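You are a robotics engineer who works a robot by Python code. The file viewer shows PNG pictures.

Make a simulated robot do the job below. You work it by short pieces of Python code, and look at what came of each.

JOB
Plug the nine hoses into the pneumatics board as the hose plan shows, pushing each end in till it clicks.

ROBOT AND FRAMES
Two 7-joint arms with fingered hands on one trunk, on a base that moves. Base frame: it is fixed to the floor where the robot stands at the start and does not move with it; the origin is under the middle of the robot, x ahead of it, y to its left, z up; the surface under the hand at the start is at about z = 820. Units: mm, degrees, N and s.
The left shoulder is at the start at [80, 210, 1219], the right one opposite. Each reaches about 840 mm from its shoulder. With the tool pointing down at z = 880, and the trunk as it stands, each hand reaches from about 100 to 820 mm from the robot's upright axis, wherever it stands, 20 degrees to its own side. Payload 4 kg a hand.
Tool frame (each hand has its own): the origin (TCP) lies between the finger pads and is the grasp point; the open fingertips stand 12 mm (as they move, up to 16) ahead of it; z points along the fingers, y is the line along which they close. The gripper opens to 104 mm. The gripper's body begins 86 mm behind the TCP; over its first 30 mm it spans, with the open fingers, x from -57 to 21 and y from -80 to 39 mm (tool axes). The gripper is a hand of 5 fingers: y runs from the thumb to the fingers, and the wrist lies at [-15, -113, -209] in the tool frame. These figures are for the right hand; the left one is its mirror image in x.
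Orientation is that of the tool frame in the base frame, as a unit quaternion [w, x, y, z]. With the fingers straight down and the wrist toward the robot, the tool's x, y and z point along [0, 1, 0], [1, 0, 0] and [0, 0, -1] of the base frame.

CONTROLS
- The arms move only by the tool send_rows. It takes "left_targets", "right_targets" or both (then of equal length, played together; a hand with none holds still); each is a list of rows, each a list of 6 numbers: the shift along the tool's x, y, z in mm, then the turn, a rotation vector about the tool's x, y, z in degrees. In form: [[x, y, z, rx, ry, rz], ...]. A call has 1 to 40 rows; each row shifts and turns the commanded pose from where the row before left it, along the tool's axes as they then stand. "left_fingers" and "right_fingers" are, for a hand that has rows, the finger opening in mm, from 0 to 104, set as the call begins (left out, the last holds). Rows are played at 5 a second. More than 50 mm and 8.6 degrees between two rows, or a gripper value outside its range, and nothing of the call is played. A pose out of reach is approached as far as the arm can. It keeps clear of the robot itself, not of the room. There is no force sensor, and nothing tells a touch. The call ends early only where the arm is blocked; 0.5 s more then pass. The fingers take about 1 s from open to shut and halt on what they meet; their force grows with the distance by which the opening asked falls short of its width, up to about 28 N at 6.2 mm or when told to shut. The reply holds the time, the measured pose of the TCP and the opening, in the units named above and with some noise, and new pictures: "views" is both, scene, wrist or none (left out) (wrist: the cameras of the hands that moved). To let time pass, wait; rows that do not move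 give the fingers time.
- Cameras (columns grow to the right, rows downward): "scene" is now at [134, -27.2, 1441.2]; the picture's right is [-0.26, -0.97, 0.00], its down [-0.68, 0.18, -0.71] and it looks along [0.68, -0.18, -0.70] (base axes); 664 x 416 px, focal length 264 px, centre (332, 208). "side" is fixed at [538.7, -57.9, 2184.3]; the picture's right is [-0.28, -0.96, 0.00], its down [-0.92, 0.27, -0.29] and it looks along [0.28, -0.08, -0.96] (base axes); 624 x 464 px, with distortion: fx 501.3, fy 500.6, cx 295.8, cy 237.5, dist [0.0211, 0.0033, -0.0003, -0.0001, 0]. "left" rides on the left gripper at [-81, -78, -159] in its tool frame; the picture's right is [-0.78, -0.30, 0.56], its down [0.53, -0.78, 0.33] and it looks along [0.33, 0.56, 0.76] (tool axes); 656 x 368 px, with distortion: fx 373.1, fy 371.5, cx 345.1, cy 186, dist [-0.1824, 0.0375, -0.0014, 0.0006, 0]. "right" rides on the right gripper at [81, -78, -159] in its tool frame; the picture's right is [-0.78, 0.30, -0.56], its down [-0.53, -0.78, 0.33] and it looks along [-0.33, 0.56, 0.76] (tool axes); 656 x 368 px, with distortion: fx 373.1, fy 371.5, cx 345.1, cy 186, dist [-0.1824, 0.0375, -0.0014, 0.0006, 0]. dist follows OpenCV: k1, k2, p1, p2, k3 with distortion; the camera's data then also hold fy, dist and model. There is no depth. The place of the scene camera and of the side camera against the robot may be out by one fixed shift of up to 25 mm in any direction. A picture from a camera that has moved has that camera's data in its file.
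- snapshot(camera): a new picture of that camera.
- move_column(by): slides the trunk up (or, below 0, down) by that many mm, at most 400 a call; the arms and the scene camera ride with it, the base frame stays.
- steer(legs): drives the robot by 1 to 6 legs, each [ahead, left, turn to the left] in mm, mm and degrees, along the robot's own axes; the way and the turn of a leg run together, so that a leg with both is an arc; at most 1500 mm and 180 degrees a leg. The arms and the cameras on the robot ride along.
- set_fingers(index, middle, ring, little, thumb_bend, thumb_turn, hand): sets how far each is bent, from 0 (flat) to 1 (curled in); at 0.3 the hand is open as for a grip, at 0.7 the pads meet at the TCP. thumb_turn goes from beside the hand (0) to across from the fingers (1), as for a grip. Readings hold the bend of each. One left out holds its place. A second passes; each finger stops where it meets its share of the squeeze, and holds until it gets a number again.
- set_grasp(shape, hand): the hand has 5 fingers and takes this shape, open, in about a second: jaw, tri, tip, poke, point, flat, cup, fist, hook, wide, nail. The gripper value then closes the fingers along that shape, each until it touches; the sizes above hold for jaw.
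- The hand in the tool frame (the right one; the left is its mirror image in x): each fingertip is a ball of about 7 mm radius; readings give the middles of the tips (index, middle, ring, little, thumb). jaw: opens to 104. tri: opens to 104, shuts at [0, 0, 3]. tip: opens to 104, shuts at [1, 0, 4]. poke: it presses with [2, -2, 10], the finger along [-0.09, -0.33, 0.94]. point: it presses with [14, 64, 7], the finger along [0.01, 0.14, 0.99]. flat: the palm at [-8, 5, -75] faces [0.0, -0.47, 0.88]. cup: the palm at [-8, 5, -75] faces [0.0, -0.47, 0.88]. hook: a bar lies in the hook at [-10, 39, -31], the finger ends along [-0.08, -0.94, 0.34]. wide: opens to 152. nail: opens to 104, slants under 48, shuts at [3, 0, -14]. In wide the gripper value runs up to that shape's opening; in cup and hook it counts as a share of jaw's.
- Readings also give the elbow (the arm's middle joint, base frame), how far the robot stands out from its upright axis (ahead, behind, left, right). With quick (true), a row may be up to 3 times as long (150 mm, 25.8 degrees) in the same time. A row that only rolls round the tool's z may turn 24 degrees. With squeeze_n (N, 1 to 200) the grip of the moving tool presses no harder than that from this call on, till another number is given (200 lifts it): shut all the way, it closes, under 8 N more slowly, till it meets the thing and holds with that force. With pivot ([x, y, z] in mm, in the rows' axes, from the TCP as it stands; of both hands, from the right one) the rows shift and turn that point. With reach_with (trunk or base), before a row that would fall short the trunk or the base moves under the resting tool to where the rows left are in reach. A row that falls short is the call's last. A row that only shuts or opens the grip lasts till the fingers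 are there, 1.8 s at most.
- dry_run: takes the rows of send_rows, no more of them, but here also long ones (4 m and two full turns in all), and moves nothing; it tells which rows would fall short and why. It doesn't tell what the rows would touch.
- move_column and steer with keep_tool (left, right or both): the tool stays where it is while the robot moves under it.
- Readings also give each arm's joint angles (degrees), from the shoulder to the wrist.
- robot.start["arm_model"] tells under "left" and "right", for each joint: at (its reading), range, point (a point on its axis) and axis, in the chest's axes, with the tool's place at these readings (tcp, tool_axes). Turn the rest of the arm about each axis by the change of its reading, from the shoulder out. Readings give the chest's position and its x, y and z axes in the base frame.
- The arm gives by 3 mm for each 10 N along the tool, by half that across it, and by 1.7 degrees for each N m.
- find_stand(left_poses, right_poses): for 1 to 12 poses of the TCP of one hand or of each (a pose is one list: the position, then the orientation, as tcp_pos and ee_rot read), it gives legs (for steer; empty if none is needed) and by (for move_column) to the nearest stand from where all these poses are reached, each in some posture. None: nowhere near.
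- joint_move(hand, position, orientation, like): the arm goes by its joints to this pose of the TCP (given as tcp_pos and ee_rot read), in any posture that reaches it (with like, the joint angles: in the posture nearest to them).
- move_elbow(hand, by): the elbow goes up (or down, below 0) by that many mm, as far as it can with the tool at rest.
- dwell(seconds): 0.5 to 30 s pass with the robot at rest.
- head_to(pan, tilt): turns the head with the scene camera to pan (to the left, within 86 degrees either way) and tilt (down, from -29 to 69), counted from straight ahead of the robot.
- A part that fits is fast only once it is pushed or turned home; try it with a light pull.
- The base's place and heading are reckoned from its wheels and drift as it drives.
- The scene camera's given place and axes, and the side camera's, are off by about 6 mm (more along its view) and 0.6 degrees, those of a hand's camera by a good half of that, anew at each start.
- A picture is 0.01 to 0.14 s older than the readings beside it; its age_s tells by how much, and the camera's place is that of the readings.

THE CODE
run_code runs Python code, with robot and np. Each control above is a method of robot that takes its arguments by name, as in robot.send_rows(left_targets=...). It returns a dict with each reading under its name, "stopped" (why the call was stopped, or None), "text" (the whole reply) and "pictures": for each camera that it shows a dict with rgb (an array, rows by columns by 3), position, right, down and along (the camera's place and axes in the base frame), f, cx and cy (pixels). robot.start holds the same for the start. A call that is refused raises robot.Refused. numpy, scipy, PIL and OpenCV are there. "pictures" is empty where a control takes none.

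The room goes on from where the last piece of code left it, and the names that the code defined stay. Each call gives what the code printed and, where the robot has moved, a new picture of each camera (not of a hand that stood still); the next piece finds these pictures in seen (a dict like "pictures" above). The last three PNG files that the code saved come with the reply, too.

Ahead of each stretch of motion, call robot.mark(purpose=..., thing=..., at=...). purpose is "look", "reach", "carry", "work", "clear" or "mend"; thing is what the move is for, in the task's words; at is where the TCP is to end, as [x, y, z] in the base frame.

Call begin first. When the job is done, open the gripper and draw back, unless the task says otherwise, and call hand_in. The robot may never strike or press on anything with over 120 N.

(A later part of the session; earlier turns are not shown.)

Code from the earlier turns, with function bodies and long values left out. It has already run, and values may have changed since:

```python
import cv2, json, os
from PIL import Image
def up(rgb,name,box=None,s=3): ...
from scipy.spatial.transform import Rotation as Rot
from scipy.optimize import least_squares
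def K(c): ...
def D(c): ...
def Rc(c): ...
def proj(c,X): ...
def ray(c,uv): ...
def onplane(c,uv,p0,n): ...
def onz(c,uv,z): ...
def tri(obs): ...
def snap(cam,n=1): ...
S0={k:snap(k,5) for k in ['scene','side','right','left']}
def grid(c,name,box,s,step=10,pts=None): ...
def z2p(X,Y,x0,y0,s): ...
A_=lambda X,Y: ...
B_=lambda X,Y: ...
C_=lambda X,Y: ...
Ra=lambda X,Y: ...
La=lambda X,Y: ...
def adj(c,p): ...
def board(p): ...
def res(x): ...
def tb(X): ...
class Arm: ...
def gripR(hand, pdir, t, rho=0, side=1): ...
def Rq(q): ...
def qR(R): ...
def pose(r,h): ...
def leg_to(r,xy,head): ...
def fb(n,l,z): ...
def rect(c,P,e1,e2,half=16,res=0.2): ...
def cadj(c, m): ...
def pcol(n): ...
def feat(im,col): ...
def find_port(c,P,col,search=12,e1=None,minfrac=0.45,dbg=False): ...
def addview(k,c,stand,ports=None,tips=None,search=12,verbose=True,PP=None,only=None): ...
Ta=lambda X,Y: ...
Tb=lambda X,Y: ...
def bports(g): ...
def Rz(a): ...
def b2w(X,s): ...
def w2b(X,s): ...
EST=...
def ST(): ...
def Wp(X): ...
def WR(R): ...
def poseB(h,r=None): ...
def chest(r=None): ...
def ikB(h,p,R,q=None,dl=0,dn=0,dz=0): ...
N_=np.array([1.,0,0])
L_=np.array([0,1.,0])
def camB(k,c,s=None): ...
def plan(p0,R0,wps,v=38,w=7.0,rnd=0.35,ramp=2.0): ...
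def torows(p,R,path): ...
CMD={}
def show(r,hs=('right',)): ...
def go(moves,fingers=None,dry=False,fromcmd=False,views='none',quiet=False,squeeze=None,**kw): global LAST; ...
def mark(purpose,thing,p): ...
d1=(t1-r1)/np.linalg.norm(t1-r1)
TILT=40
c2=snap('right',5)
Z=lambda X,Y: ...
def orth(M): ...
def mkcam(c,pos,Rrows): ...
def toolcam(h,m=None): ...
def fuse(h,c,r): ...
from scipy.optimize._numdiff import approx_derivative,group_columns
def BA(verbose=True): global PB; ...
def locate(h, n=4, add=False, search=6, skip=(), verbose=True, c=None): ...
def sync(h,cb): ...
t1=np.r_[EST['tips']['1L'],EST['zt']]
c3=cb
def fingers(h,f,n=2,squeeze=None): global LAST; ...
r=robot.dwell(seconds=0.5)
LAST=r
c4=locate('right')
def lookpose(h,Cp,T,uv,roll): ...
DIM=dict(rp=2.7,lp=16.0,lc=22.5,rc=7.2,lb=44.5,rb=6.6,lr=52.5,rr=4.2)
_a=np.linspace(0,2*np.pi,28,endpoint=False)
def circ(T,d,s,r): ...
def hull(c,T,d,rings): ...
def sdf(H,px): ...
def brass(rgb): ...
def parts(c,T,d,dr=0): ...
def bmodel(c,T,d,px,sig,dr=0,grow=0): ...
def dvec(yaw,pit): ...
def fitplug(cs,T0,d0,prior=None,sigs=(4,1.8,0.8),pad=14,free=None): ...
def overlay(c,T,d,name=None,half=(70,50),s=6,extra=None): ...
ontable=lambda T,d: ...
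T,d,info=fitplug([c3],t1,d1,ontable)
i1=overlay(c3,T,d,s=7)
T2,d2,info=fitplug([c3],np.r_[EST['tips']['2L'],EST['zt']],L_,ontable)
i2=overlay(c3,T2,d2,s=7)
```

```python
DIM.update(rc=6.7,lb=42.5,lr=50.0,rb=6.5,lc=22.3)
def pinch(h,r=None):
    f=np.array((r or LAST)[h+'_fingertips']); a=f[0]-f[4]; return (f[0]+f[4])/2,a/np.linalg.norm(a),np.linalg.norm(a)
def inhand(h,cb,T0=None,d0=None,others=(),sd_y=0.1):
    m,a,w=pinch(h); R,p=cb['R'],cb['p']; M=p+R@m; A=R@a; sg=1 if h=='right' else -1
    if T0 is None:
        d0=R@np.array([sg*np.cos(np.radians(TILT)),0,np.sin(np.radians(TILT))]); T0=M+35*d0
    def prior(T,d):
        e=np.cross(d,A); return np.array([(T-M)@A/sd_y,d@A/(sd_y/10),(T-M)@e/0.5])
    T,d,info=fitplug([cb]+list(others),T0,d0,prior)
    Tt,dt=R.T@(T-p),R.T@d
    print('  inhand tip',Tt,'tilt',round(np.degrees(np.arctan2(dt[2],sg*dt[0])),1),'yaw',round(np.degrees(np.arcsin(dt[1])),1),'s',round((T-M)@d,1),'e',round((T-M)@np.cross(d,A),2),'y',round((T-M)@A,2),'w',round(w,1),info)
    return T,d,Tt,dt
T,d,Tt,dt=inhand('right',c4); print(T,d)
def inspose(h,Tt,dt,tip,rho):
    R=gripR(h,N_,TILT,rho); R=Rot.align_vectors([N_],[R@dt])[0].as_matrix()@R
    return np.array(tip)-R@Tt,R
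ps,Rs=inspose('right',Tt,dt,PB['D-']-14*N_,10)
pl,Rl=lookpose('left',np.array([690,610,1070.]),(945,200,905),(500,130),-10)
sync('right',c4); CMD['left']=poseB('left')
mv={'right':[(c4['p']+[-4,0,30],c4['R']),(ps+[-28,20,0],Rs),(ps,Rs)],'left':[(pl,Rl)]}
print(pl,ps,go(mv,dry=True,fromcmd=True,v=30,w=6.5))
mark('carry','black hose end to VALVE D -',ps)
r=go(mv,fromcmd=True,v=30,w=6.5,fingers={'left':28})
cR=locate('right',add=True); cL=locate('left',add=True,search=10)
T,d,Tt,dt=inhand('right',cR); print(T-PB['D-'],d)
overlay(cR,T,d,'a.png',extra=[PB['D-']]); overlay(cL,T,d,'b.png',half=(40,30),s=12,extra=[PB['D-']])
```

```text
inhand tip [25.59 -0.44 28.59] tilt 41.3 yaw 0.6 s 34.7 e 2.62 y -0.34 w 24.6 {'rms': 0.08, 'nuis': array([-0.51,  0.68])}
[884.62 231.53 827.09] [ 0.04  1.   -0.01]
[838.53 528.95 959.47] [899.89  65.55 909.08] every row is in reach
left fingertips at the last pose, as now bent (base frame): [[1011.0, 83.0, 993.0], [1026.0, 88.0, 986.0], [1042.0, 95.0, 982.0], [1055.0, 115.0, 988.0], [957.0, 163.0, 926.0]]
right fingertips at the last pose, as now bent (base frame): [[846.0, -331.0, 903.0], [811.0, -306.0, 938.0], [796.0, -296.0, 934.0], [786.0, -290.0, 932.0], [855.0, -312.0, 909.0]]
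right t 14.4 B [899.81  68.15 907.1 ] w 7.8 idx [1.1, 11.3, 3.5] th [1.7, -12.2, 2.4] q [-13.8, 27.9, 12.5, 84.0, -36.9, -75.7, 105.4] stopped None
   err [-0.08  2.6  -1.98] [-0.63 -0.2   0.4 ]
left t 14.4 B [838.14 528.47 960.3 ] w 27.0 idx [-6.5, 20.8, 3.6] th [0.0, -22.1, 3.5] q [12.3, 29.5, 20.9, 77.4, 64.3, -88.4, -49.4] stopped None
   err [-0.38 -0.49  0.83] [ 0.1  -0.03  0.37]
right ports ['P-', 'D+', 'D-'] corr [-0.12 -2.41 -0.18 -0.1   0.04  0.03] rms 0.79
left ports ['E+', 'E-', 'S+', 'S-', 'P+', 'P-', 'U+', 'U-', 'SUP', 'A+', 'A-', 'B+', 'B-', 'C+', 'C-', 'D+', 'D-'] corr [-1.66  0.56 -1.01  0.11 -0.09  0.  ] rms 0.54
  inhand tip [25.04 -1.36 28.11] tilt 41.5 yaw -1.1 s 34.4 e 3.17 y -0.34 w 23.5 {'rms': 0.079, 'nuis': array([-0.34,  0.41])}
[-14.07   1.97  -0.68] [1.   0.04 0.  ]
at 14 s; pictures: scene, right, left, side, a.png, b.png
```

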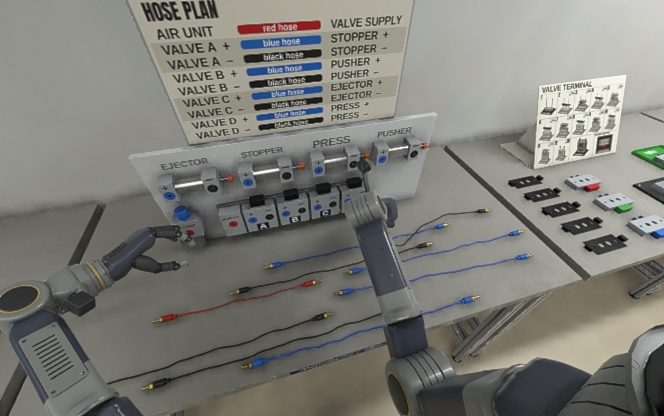

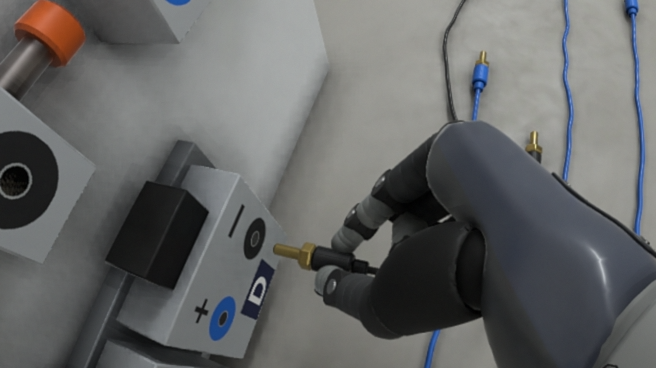

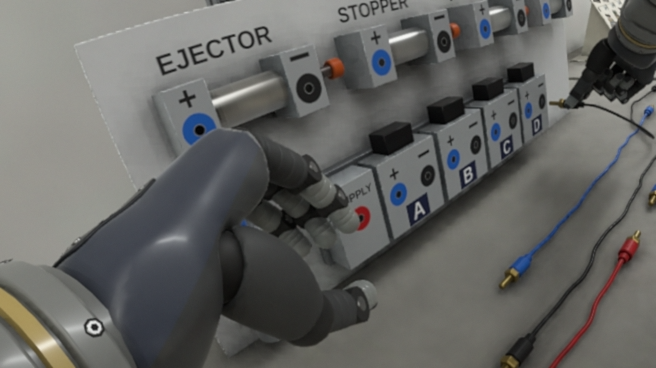

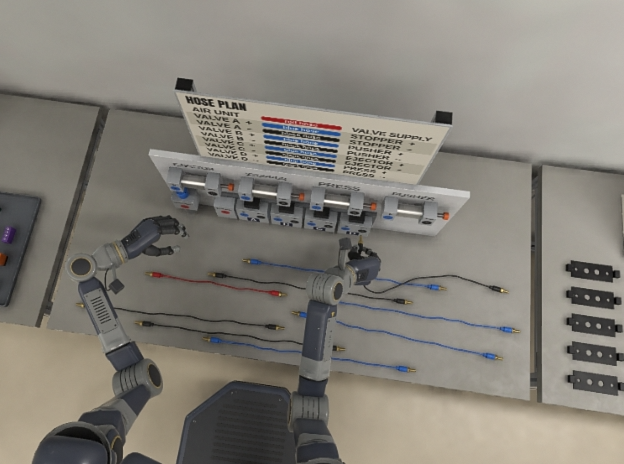

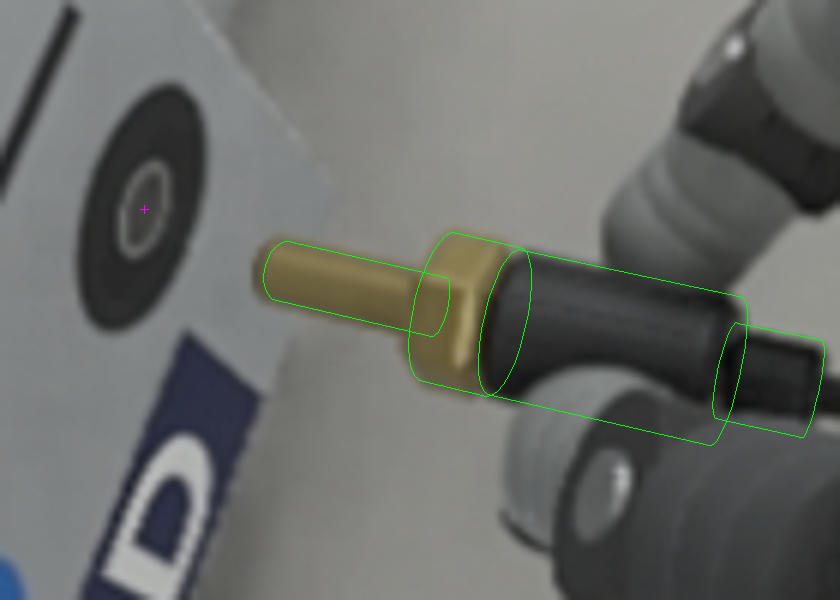

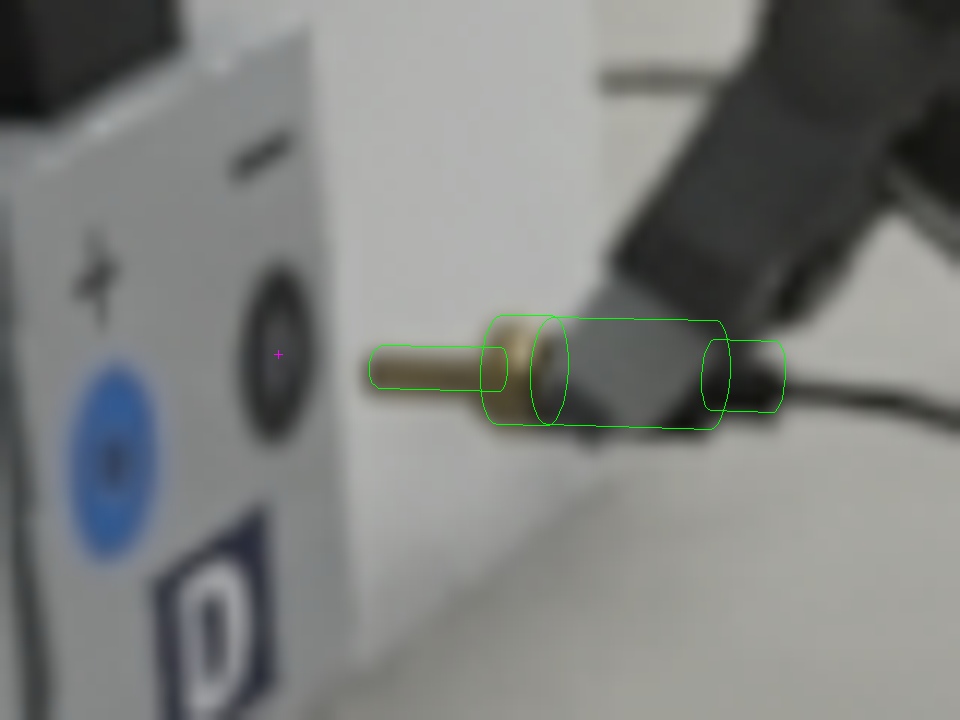

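```python
BA(); print(np.array(list(EST['vn'].values()))[-4:])
cR=locate('right',n=8); cL=locate('left',n=8)
T,d,Tt,dt=inhand('right',cR); print('mono',T-PB['D-'],d)
Ts,ds,info=fitplug([cR,cL],T,d,sigs=(1.2,0.8)); print('stereo',Ts-PB['D-'],ds,info, cR['R'].T@(Ts-cR['p']))
Image.fromarray(np.hstack([overlay(cR,Ts,ds,extra=[PB['D-']]),overlay(cL,Ts,ds,half=(25,25),s=12,extra=[PB['D-']])])).save('a.png')
b1=cv2.resize((brass(cR['rgb'])[220:290,250:340]*255).astype(np.uint8),None,fx=8,fy=8,interpolation=0)
b2=cv2.resize((brass(cL['rgb'])[90:118,540:576]*255).astype(np.uint8),None,fx=20,fy=20,interpolation=0)
Image.fromarray(np.hstack([b1,b2])).save('b.png')
```

```text
rms [0.53, 0.24, 0.41, 0.41, 0.32, 0.5, 0.33, 0.28, 0.25, 0.75, 0.46]
g [1035.04  905.01   -0.03    0.02  904.97  175.98   94.   -159.88   92.   -107.91    4.17   46.01  828.06]
sd [0.83 0.83 0.09 0.23 0.86 0.08 0.07 0.15 0.04 0.17 0.25 0.03 0.97]
scene [-15.58  -1.55   3.04   0.19   0.84   1.04] [1.75 1.79 1.15 0.13 0.14 0.11]
side [-13.9   -8.72  -1.56  -0.12   0.21  -0.03] [3.17 3.24 1.53 0.16 0.16 0.17]
right [-1.47 -0.79  3.29  0.16  0.18  0.09] [0.38 0.43 0.9  0.08 0.08 0.1 ]
left [ 1.34 -3.17 -7.33 -0.2  -0.02  0.1 ] [1.05 0.77 0.96 0.1  0.1  0.1 ]
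{0: array([ 990.06, -126.86,  -24.76]), 1: array([ 993.51, -130.82,  -25.06])} [0.91 1.2  0.15 0.52 0.55 0.11]
[[ 0.   -0.06  0.77  0.01 -0.05  0.03]
 [-0.58 -0.26  0.17 -0.    0.02 -0.03]
 [ 0.14 -1.72 -0.11  0.01  0.03  0.01]
 [-0.89  0.02 -0.51  0.04 -0.05 -0.02]]
right ports ['P-', 'D+', 'D-'] corr [ 0.09 -1.75 -0.11  0.    0.05  0.  ] rms 0.54
left ports ['E+', 'E-', 'S+', 'S-', 'P+', 'P-', 'U+', 'U-', 'SUP', 'A+', 'A-', 'B+', 'B-', 'C+', 'C-', 'D+', 'D-'] corr [-0.88 -0.   -0.54  0.04 -0.05 -0.02] rms 0.45
  inhand tip [25.39 -1.33 27.98] tilt 41.3 yaw -1.1 s 34.6 e 3.0 y -0.32 w 23.5 {'rms': 0.078, 'nuis': array([-0.33,  0.41])}
mono [-13.9    1.92  -0.97] [1.   0.04 0.01]
stereo [-13.37   1.98  -1.24] [1.   0.06 0.06] {'rms': 0.064, 'nuis': array([-0.21,  0.29, -0.16, -0.66])} [25.6  -1.34 28.55]
at 14 s; pictures: a.png, b.png
```

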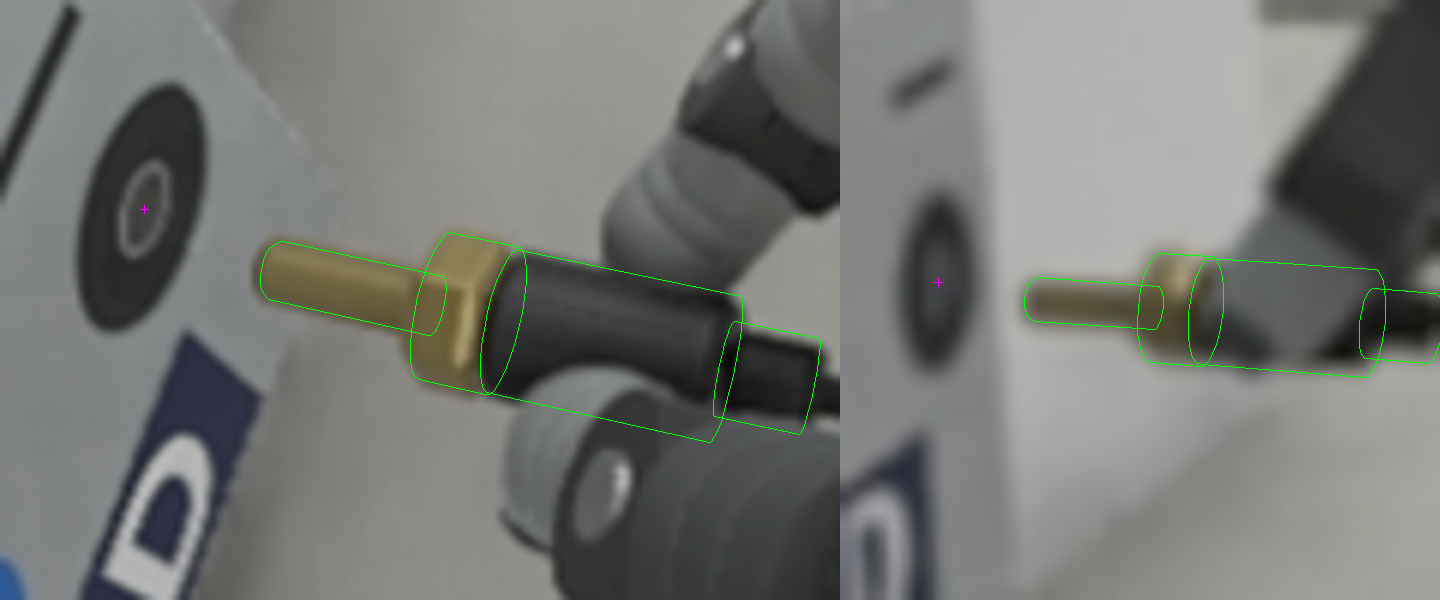

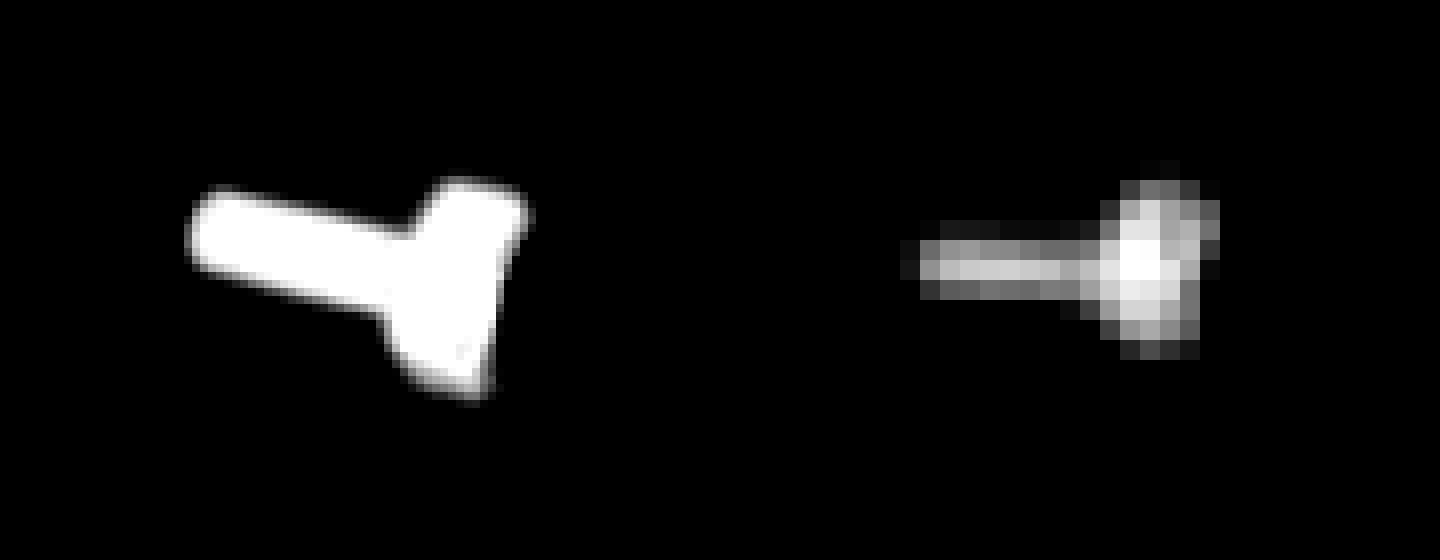

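```python
DIM.update(lp=16.5,lc=23.0,lb=43,lr=50.5)
def align(cb,T,d,tip):
    dR=Rot.align_vectors([N_],[d])[0].as_matrix(); return np.array(tip)+dR@(cb['p']-T),dR@cb['R']
p2,R2=align(cR,(T+Ts)/2,d,PB['D-']-3*N_)
sync('right',cR); mark('work','push black hose end into VALVE D -',p2+19*N_)
r=go({'right':[(p2,R2)]},fromcmd=True,v=6)
cR=locate('right',n=6); cL=locate('left',n=6)
T,d,Tt,dt=inhand('right',cR); print('mono',T-PB['D-'],d,'hand',cR['p']-p2)
Ts,ds,info=fitplug([cR,cL],T,d,sigs=(1.2,0.8)); print('stereo',Ts-PB['D-'],ds,info)
Image.fromarray(np.hstack([overlay(cR,Ts,ds,extra=[PB['D-']]),overlay(cL,Ts,ds,half=(25,25),s=12,extra=[PB['D-']])])).save('a.png')
```

```text
right t 15.8 B [911.32  65.63 909.1 ] w 7.8 idx [1.1, 11.3, 3.5] th [1.7, -12.2, 2.4] q [-13.8, 30.9, 12.5, 80.2, -38.8, -76.5, 107.6] stopped None
   err [ 0.18 -0.18 -0.19] [ 0.11  0.01 -0.15]
right ports ['P-', 'D+', 'D-'] corr [ 0.02 -0.65  1.05  0.05  0.03 -0.07] rms 0.45
left ports ['E+', 'E-', 'S+', 'S-', 'P+', 'P-', 'U+', 'U-', 'SUP', 'A+', 'A-', 'B+', 'B-', 'C+', 'C-', 'D+', 'D-'] corr [-0.84 -0.14 -0.52  0.06 -0.04 -0.  ] rms 0.48
  inhand tip [25.66 -1.3  28.34] tilt 42.0 yaw -0.9 s 35.0 e 2.65 y -0.28 w 23.5 {'rms': 0.073, 'nuis': array([-0.3,  0.3])}
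mono [-2.53 -1.03 -0.57] [ 1.   -0.   -0.01] hand [ 0.3  -0.93 -0.6 ]
stereo [-2.01 -1.02 -0.87] [1.   0.01 0.03] {'rms': 0.06, 'nuis': array([-0.19,  0.2 , -0.2 , -0.7 ])}
at 16 s; pictures: scene, right, side, a.png
```

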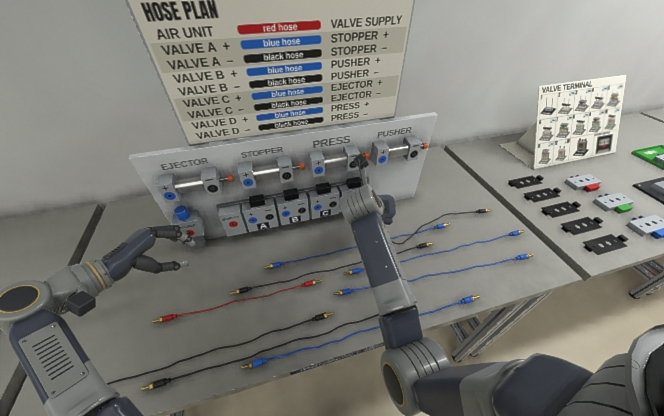

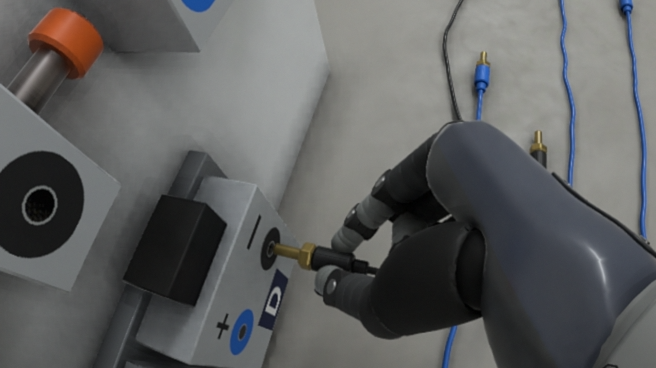

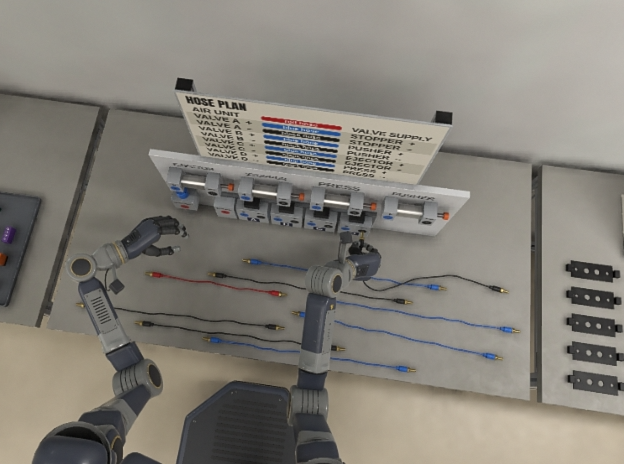

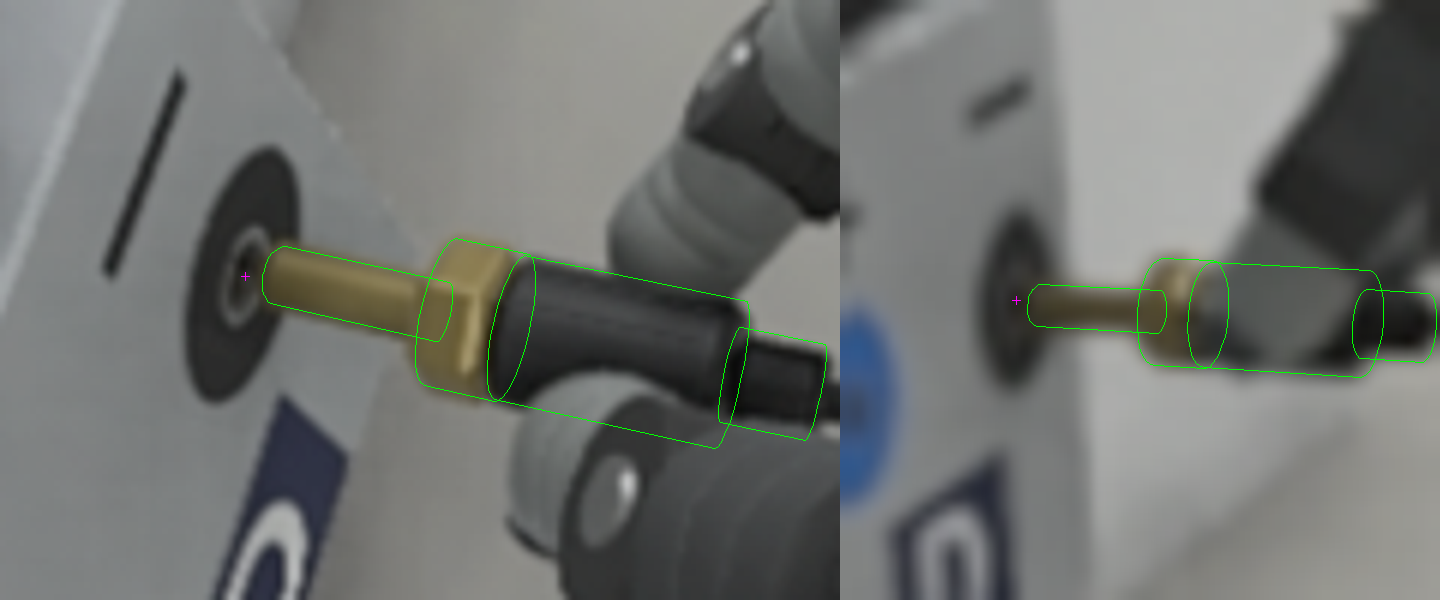

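```python
e=(T+Ts)/2-PB['D-']; sync('right',cR); p0,R0=CMD['right']
pa=p0+[0.5,-e[1],-e[2]+0.1]
r=go({'right':[(pa,R0),(pa+[10,0,0],R0)]},fromcmd=True,v=2.5,rnd=0.0,ramp=1)
cR=locate('right',n=4); cL=locate('left',n=4)
Tp=cR['p']+cR['R']@Tt; print('hand',cR['p']-CMD['right'][0],'tip if rigid',Tp-PB['D-'])
Image.fromarray(np.hstack([overlay(cR,Tp,cR['R']@dt,extra=[PB['D-']]),overlay(cL,Tp,cR['R']@dt,half=(25,25),s=12,extra=[PB['D-']])])).save('a.png')
```

```text
right t 17.5 B [919.3   66.27 910.4 ] w 8.2 idx [0.9, 10.5, 4.1] th [0.7, -10.6, 3.0] q [-13.5, 32.7, 12.4, 77.8, -39.1, -76.1, 107.8] stopped None
   err [-2.64  0.37  0.89] [-0.09  0.09  0.02]
right ports ['P-', 'D+', 'D-'] corr [-0.11 -1.17  0.68  0.01  0.04 -0.  ] rms 0.43
left ports ['E+', 'E-', 'S+', 'S-', 'P+', 'P-', 'U+', 'U-', 'SUP', 'A+', 'A-', 'B+', 'B-', 'C+', 'C-', 'D+', 'D-'] corr [ 0.56 -0.65 -0.38  0.06 -0.02  0.01] rms 0.52
hand [-2.14 -0.65  0.86] tip if rigid [ 5.82 -0.65  1.02]
at 17 s; pictures: scene, right, side, a.png
```

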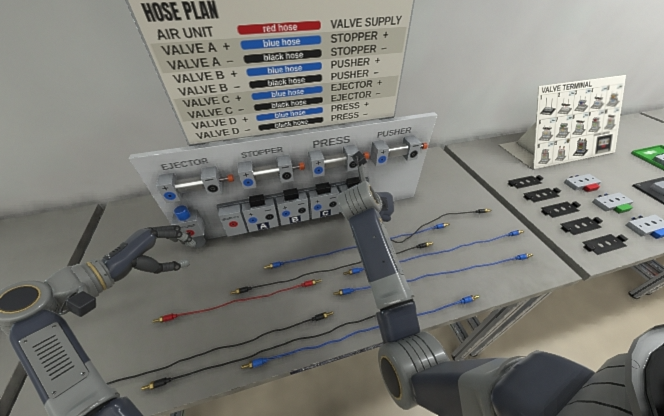

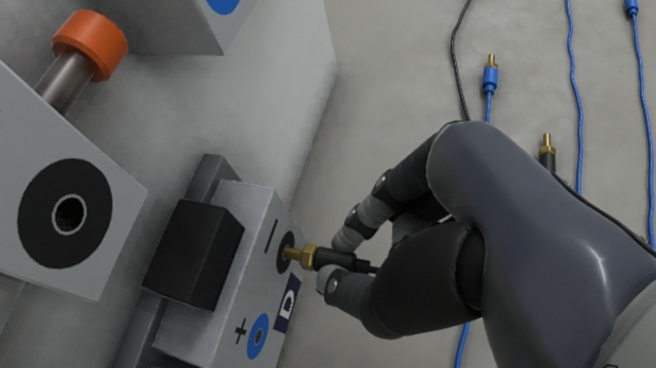

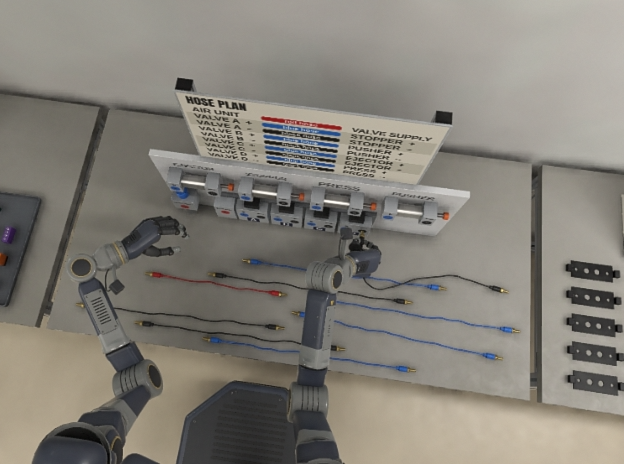

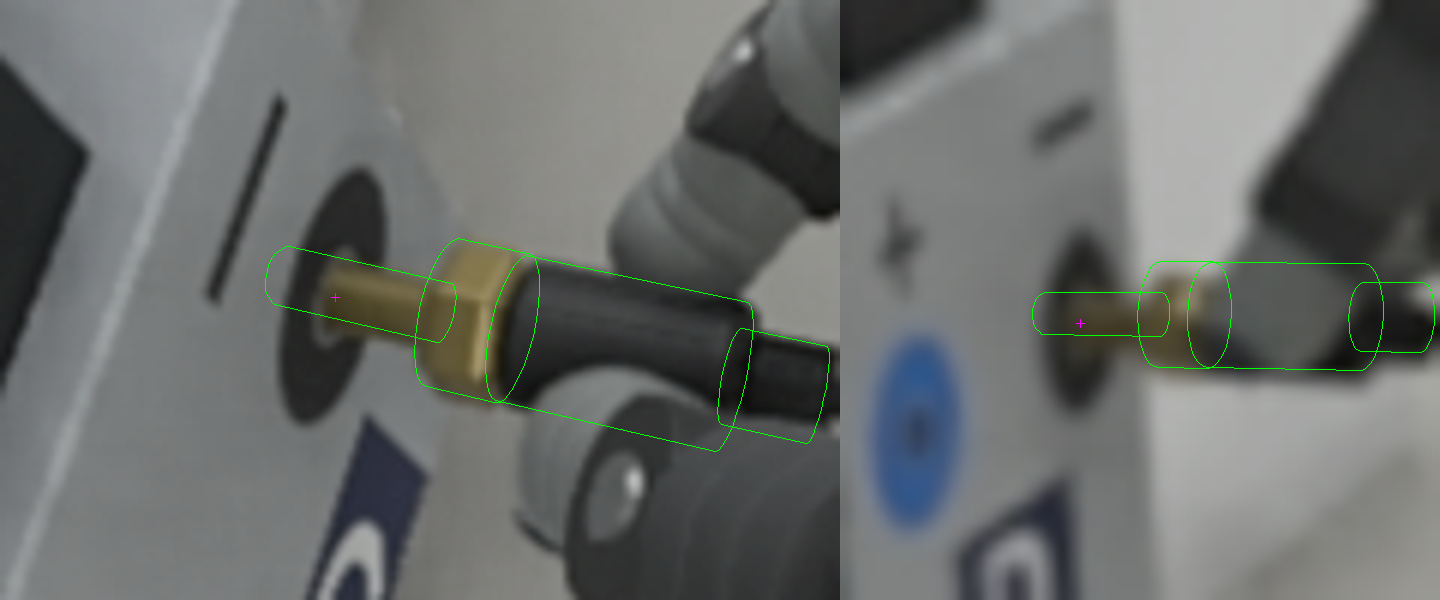

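```python
def depth(cs,port,s0,d0=N_,sd_ang=2.0):
    P0=PB[port]; B=[brass(c['rgb']) for c in cs]; x=np.r_[s0,0,0,np.zeros(2*len(cs))]
    def model(c,s,d,px,sig,dr,grow):
        T=P0+s*d; pin=hull(c,T,d,[(min(max(s,0),DIM['lp']-0.1),DIM['rp']),(DIM['lp'],DIM['rp'])]); P=parts(c,T,d,dr)
        f=lambda v:1/(1+np.exp(np.clip(v*1.7/sig,-30,30)))
        return f(np.minimum(sdf(pin,px),sdf(P['col'],px))-grow)*(1-f(sdf(P['body'],px)+grow))
    for sig in (3,0.8):
        dat=[]
        for c,b in zip(cs,B):
            P=parts(c,P0+x[0]*N_,N_); H=np.vstack([proj(c,P0),P['col']]); pd=14 if sig>2 else 5
            x0,y0=np.maximum(np.floor(H.min(0)-pd),0).astype(int); x1,y1=np.minimum(np.ceil(H.max(0)+pd),[b.shape[1]-1,b.shape[0]-1]).astype(int)
            U,V=np.meshgrid(np.arange(x0,x1+1),np.arange(y0,y1+1)); bb=cv2.GaussianBlur(b,(0,0),np.sqrt(sig**2-0.64)) if sig>0.85 else b
            dat.append((np.c_[U.ravel(),V.ravel()].astype(float),bb[y0:y1+1,x0:x1+1].ravel()))
        def res(x):
            d=dvec(*x[1:3]); return np.concatenate([(model(c,x[0],d,px,sig,x[3+2*i],x[4+2*i])-b)/0.3 for i,(c,(px,b)) in enumerate(zip(cs,dat))]+[x[3:]/(0.2 if sig<1 else 0.05),x[1:3]/sd_ang*[1,3]])
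        s=least_squares(res,x,jac=lambda x:approx_derivative(res,x,method='2-point',abs_step=0.03),max_nfev=15); x=s.x
    return x[0],dvec(*x[1:3]),x[1:3].round(1)
def state(h,port,s0,other=True,name='a.png'):
    cb=locate(h,n=3,verbose=False); o='left' if h=='right' else 'right'
    s,d,ang=depth([cb],port,s0); m,a,w=pinch(h); M=cb['p']+cb['R']@m; T=PB[port]+s*d
    print('  depth',round(s,1),'ang',ang,'lag',cb['p']-CMD[h][0],'pinch-port',M-PB[port],'grip s',round((T-M)@d,1),'w',round(w,1))
    ims=[overlay(cb,T,d,extra=[PB[port]])]
    if other: ims.append(overlay(locate(o,n=3,verbose=False),T,d,half=(25,25),s=12,extra=[PB[port]]))
    if name: Image.fromarray(np.hstack(ims)).save(name)
    return s,cb,M
def nudge(h,dp,v=2.5,**kw):
    p,R=CMD[h]; return go({h:[(p+np.array(dp,float),R)]},fromcmd=True,v=v,rnd=0.0,ramp=1,**kw)
state('right','D-',5,name=None)
nudge('right',[5,0.5,-1.8])
state('right','D-',8);
```

```text
depth 5.4 ang [3.4 0.3] lag [-2.13 -0.65  0.85] pinch-port [-29.22  -1.53   3.22] grip s 34.6 w 21.1
right t 18.5 B [922.45  64.98 913.1 ] w 5.1 idx [2.0, 4.8, 2.1] th [2.6, -4.1, 0.5] q [-13.3, 33.4, 12.4, 77.0, -39.3, -75.7, 107.9] stopped None
   err [-4.5  -1.42  5.39] [-0.21 -0.18 -0.19]
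  depth 5.7 ang [-0.5  0.4] lag [-5.01 -2.04  5.55] pinch-port [-27.46  -3.25   8.72] grip s 33.0 w 9.1
at 18 s; pictures: scene, right, side, a.png
```

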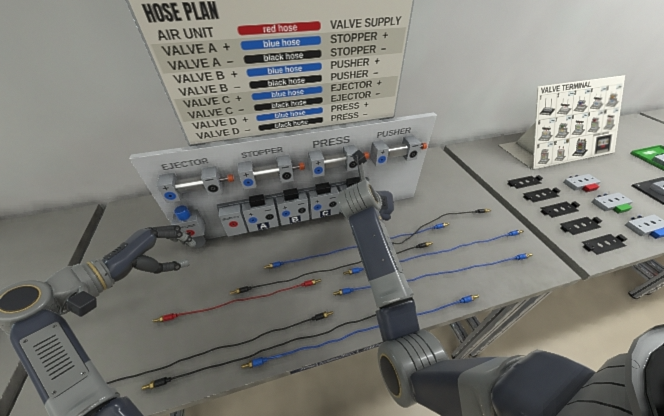

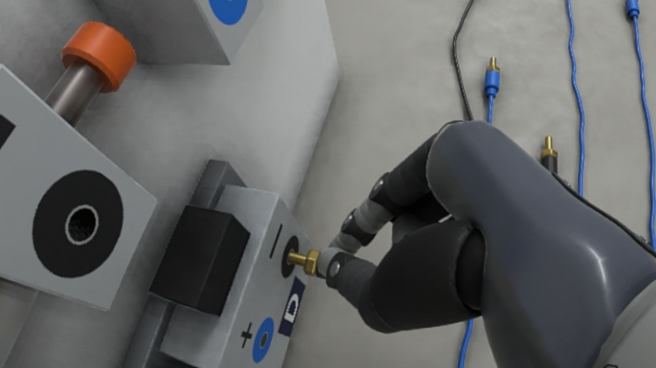

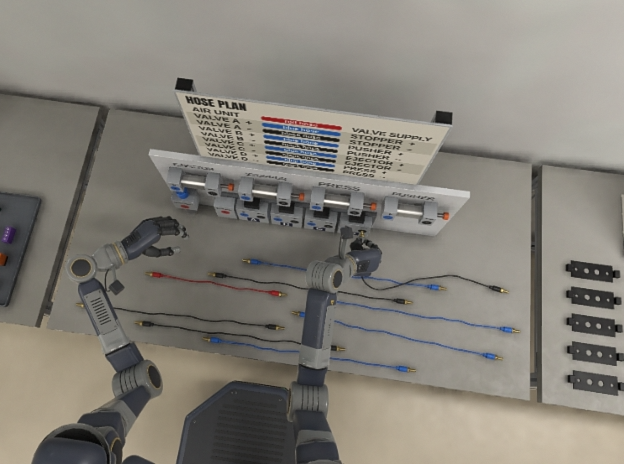

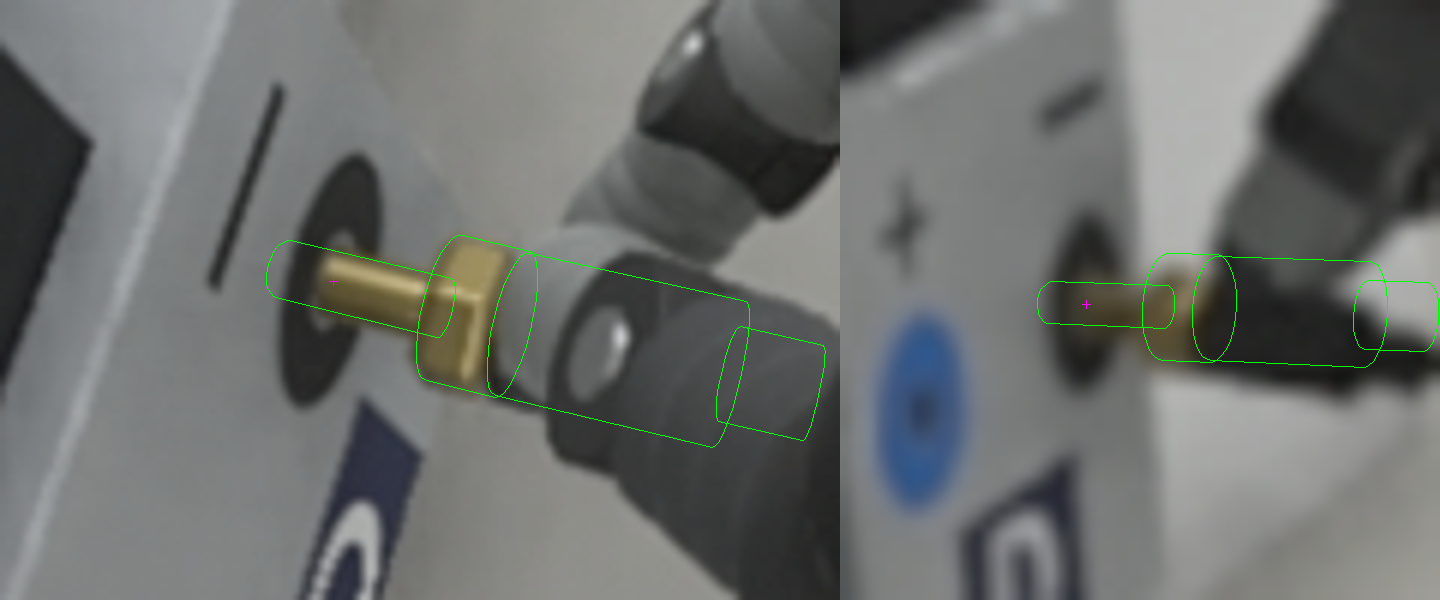

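```python
mark('mend','black hose end in VALVE D -',CMD['right'][0]+[-5,1,1])
nudge('right',[-5,1,1],v=2,fingers={'right':24})
s,cb,M=state('right','D-',6)
print(LAST['right_fingertips'])
```

```text
right t 20.2 B [921.79  67.33 908.4 ] w 25.7 idx [-0.9, 18.8, 3.8] th [-0.3, -19.8, 3.2] q [-13.6, 32.7, 12.3, 77.5, -39.2, -75.9, 108.1] stopped None
   err [-0.15 -0.08 -0.31] [-0.02 -0.04 -0.11]
  depth 5.8 ang [0.4 1.1] lag [-0.53 -0.44  0.33] pinch-port [-28.69   0.79   1.12] grip s 34.5 w 38.6
[[-0.9, 18.8, 3.8], [-7.7, -3.5, -47.1], [-25.2, -7.2, -54.9], [-35.9, -8.2, -61.1], [-0.3, -19.8, 3.2]]
at 20 s; pictures: scene, right, side, a.png
```

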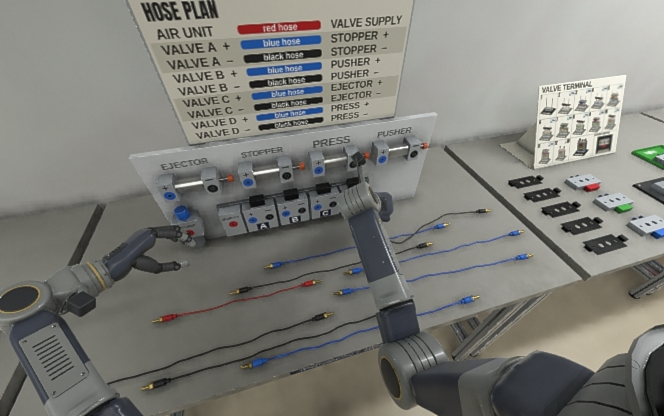

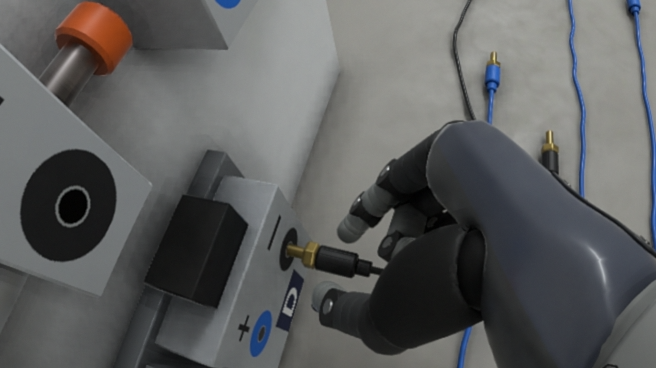

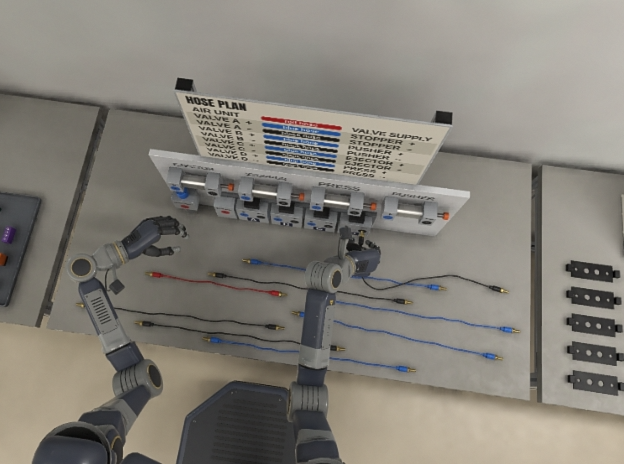

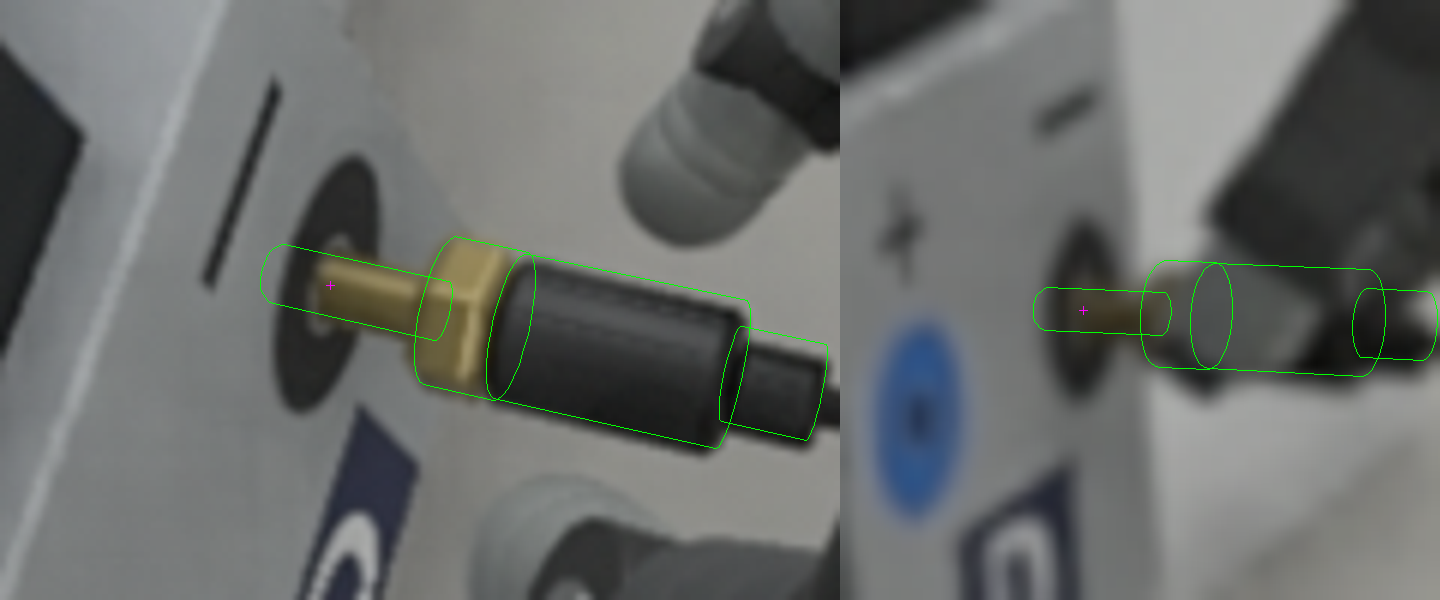

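```python
nudge('right',[-1,-0.4,-4.8],v=3,quiet=True)
fingers('right',0,5)
s,cb,M=state('right','D-',6)
```

```text
right t 23.1 B [919.63  64.88 903.6 ] w 9.0 idx [1.2, 11.3, 3.9] th [0.3, -10.8, 1.4] q [-13.6, 32.1, 12.4, 77.3, -39.2, -75.2, 108.6] stopped None
   err [-1.32 -2.13 -0.31] [ 0.08 -0.02 -0.07]
  depth 5.8 ang [2.5 0.7] lag [-0.49 -0.96 -0.04] pinch-port [-29.21  -1.13  -2.67] grip s 35.1 w 22.3
at 23 s; pictures: scene, right, side, a.png
```

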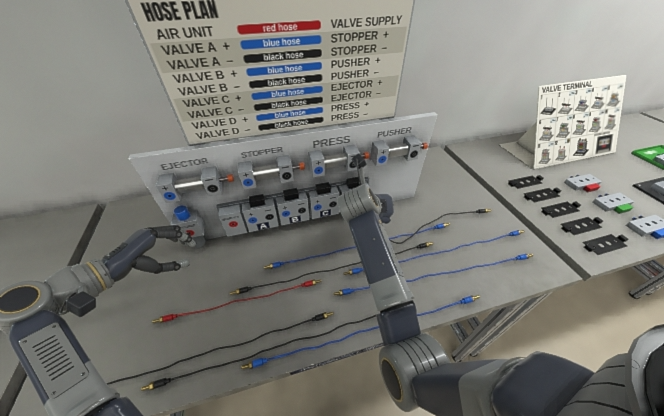

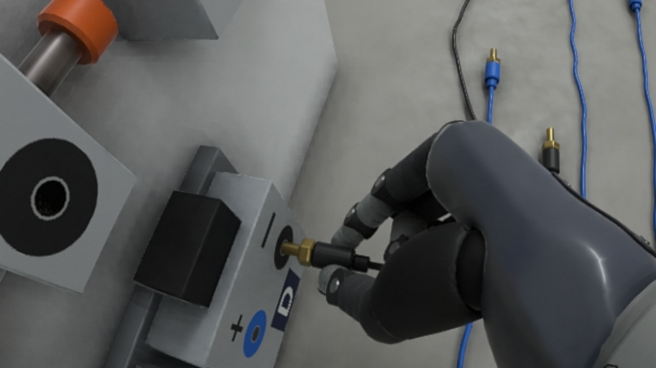

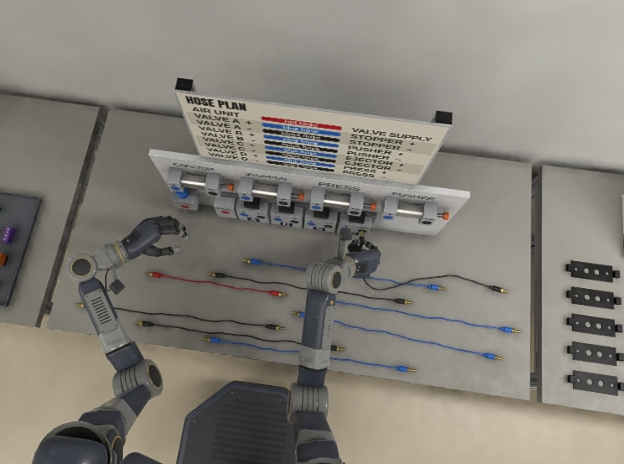

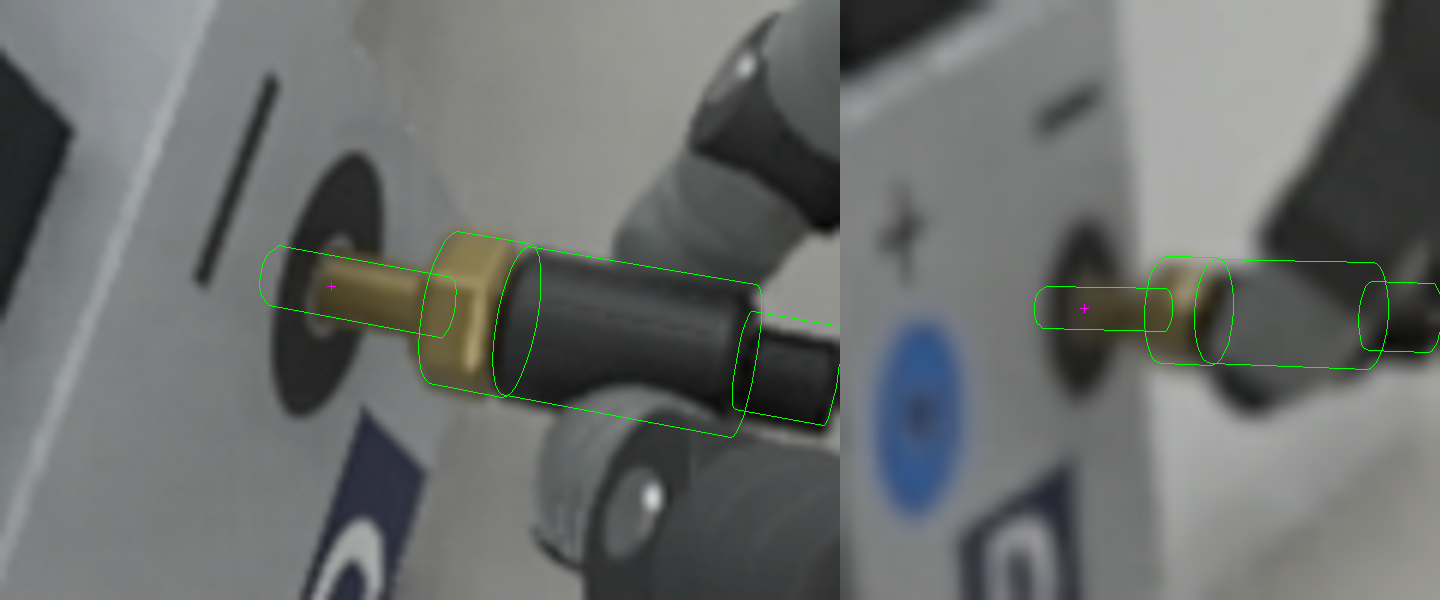

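```python
mark('work','push black hose end into VALVE D -',CMD['right'][0]+[12,1,0])
nudge('right',[3,1.2,0.8],v=2,quiet=True)
s,cb,M=state('right','D-',6)
print(LAST['right_fingertips'][0],LAST['right_fingertips'][4])
```

```text
depth 6.2 ang [2.4 0.5] lag [-2.92 -1.93 -0.2 ] pinch-port [-28.64  -0.9   -2.04] grip s 34.9 w 22.3
[1.2, 11.3, 3.9] [0.3, -10.8, 1.4]
at 24 s; pictures: scene, side, a.png
```

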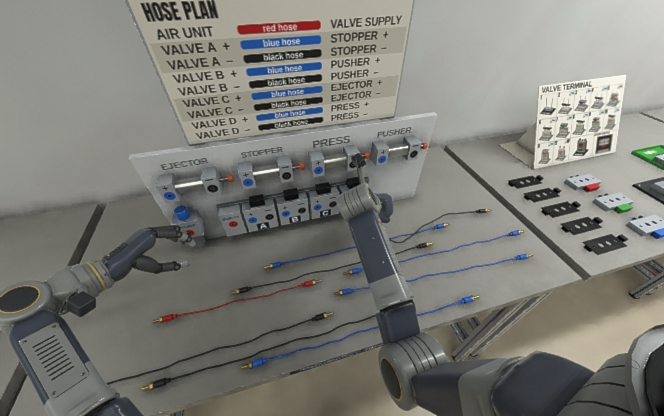

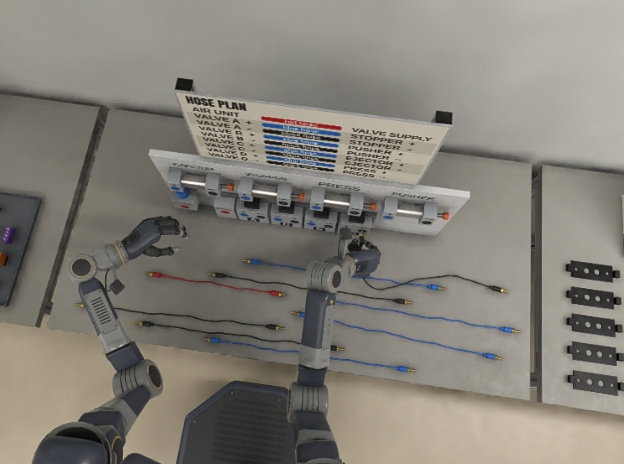

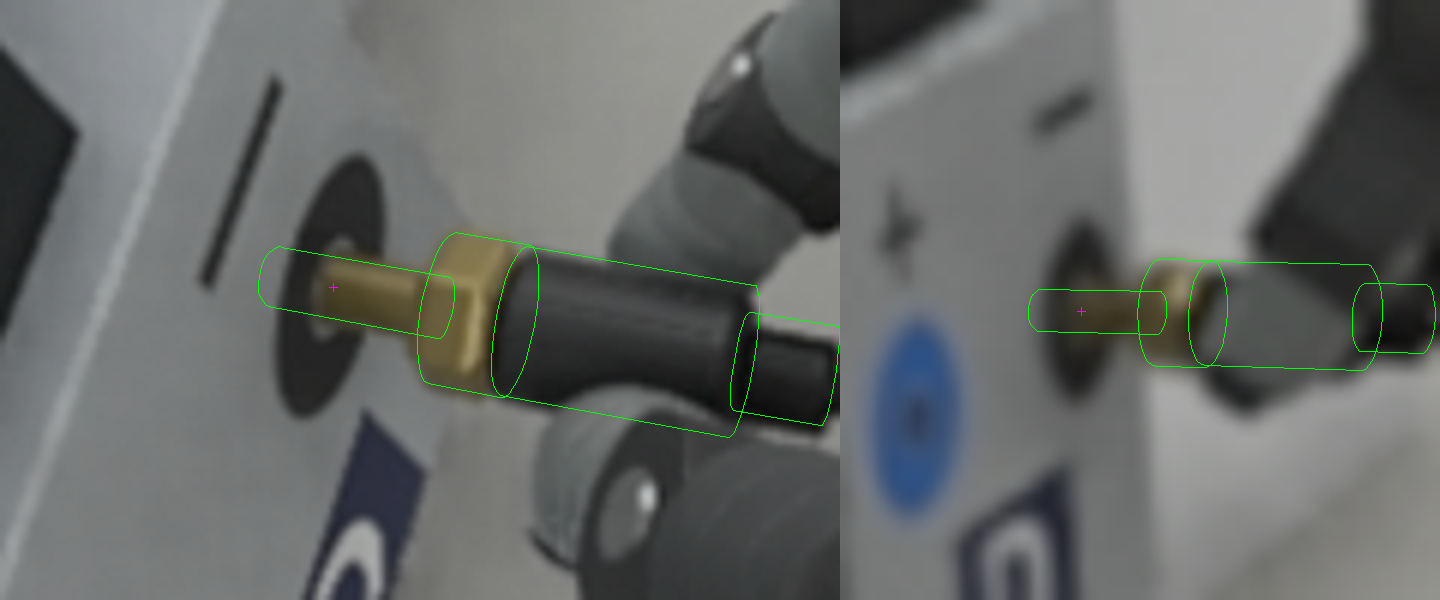

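```python
nudge('right',[3,0,-0.5],v=2,quiet=True)
s,cb,M=state('right','D-',7)
print(LAST['right_fingertips'][0],LAST['right_fingertips'][4])
```

```text
depth 8.6 ang [3.  0.6] lag [-3.29 -1.96  0.15] pinch-port [-26.02  -0.93  -2.19] grip s 34.6 w 22.3
[1.2, 11.3, 3.9] [0.3, -10.8, 1.4]
at 25 s; pictures: scene, side, a.png
```

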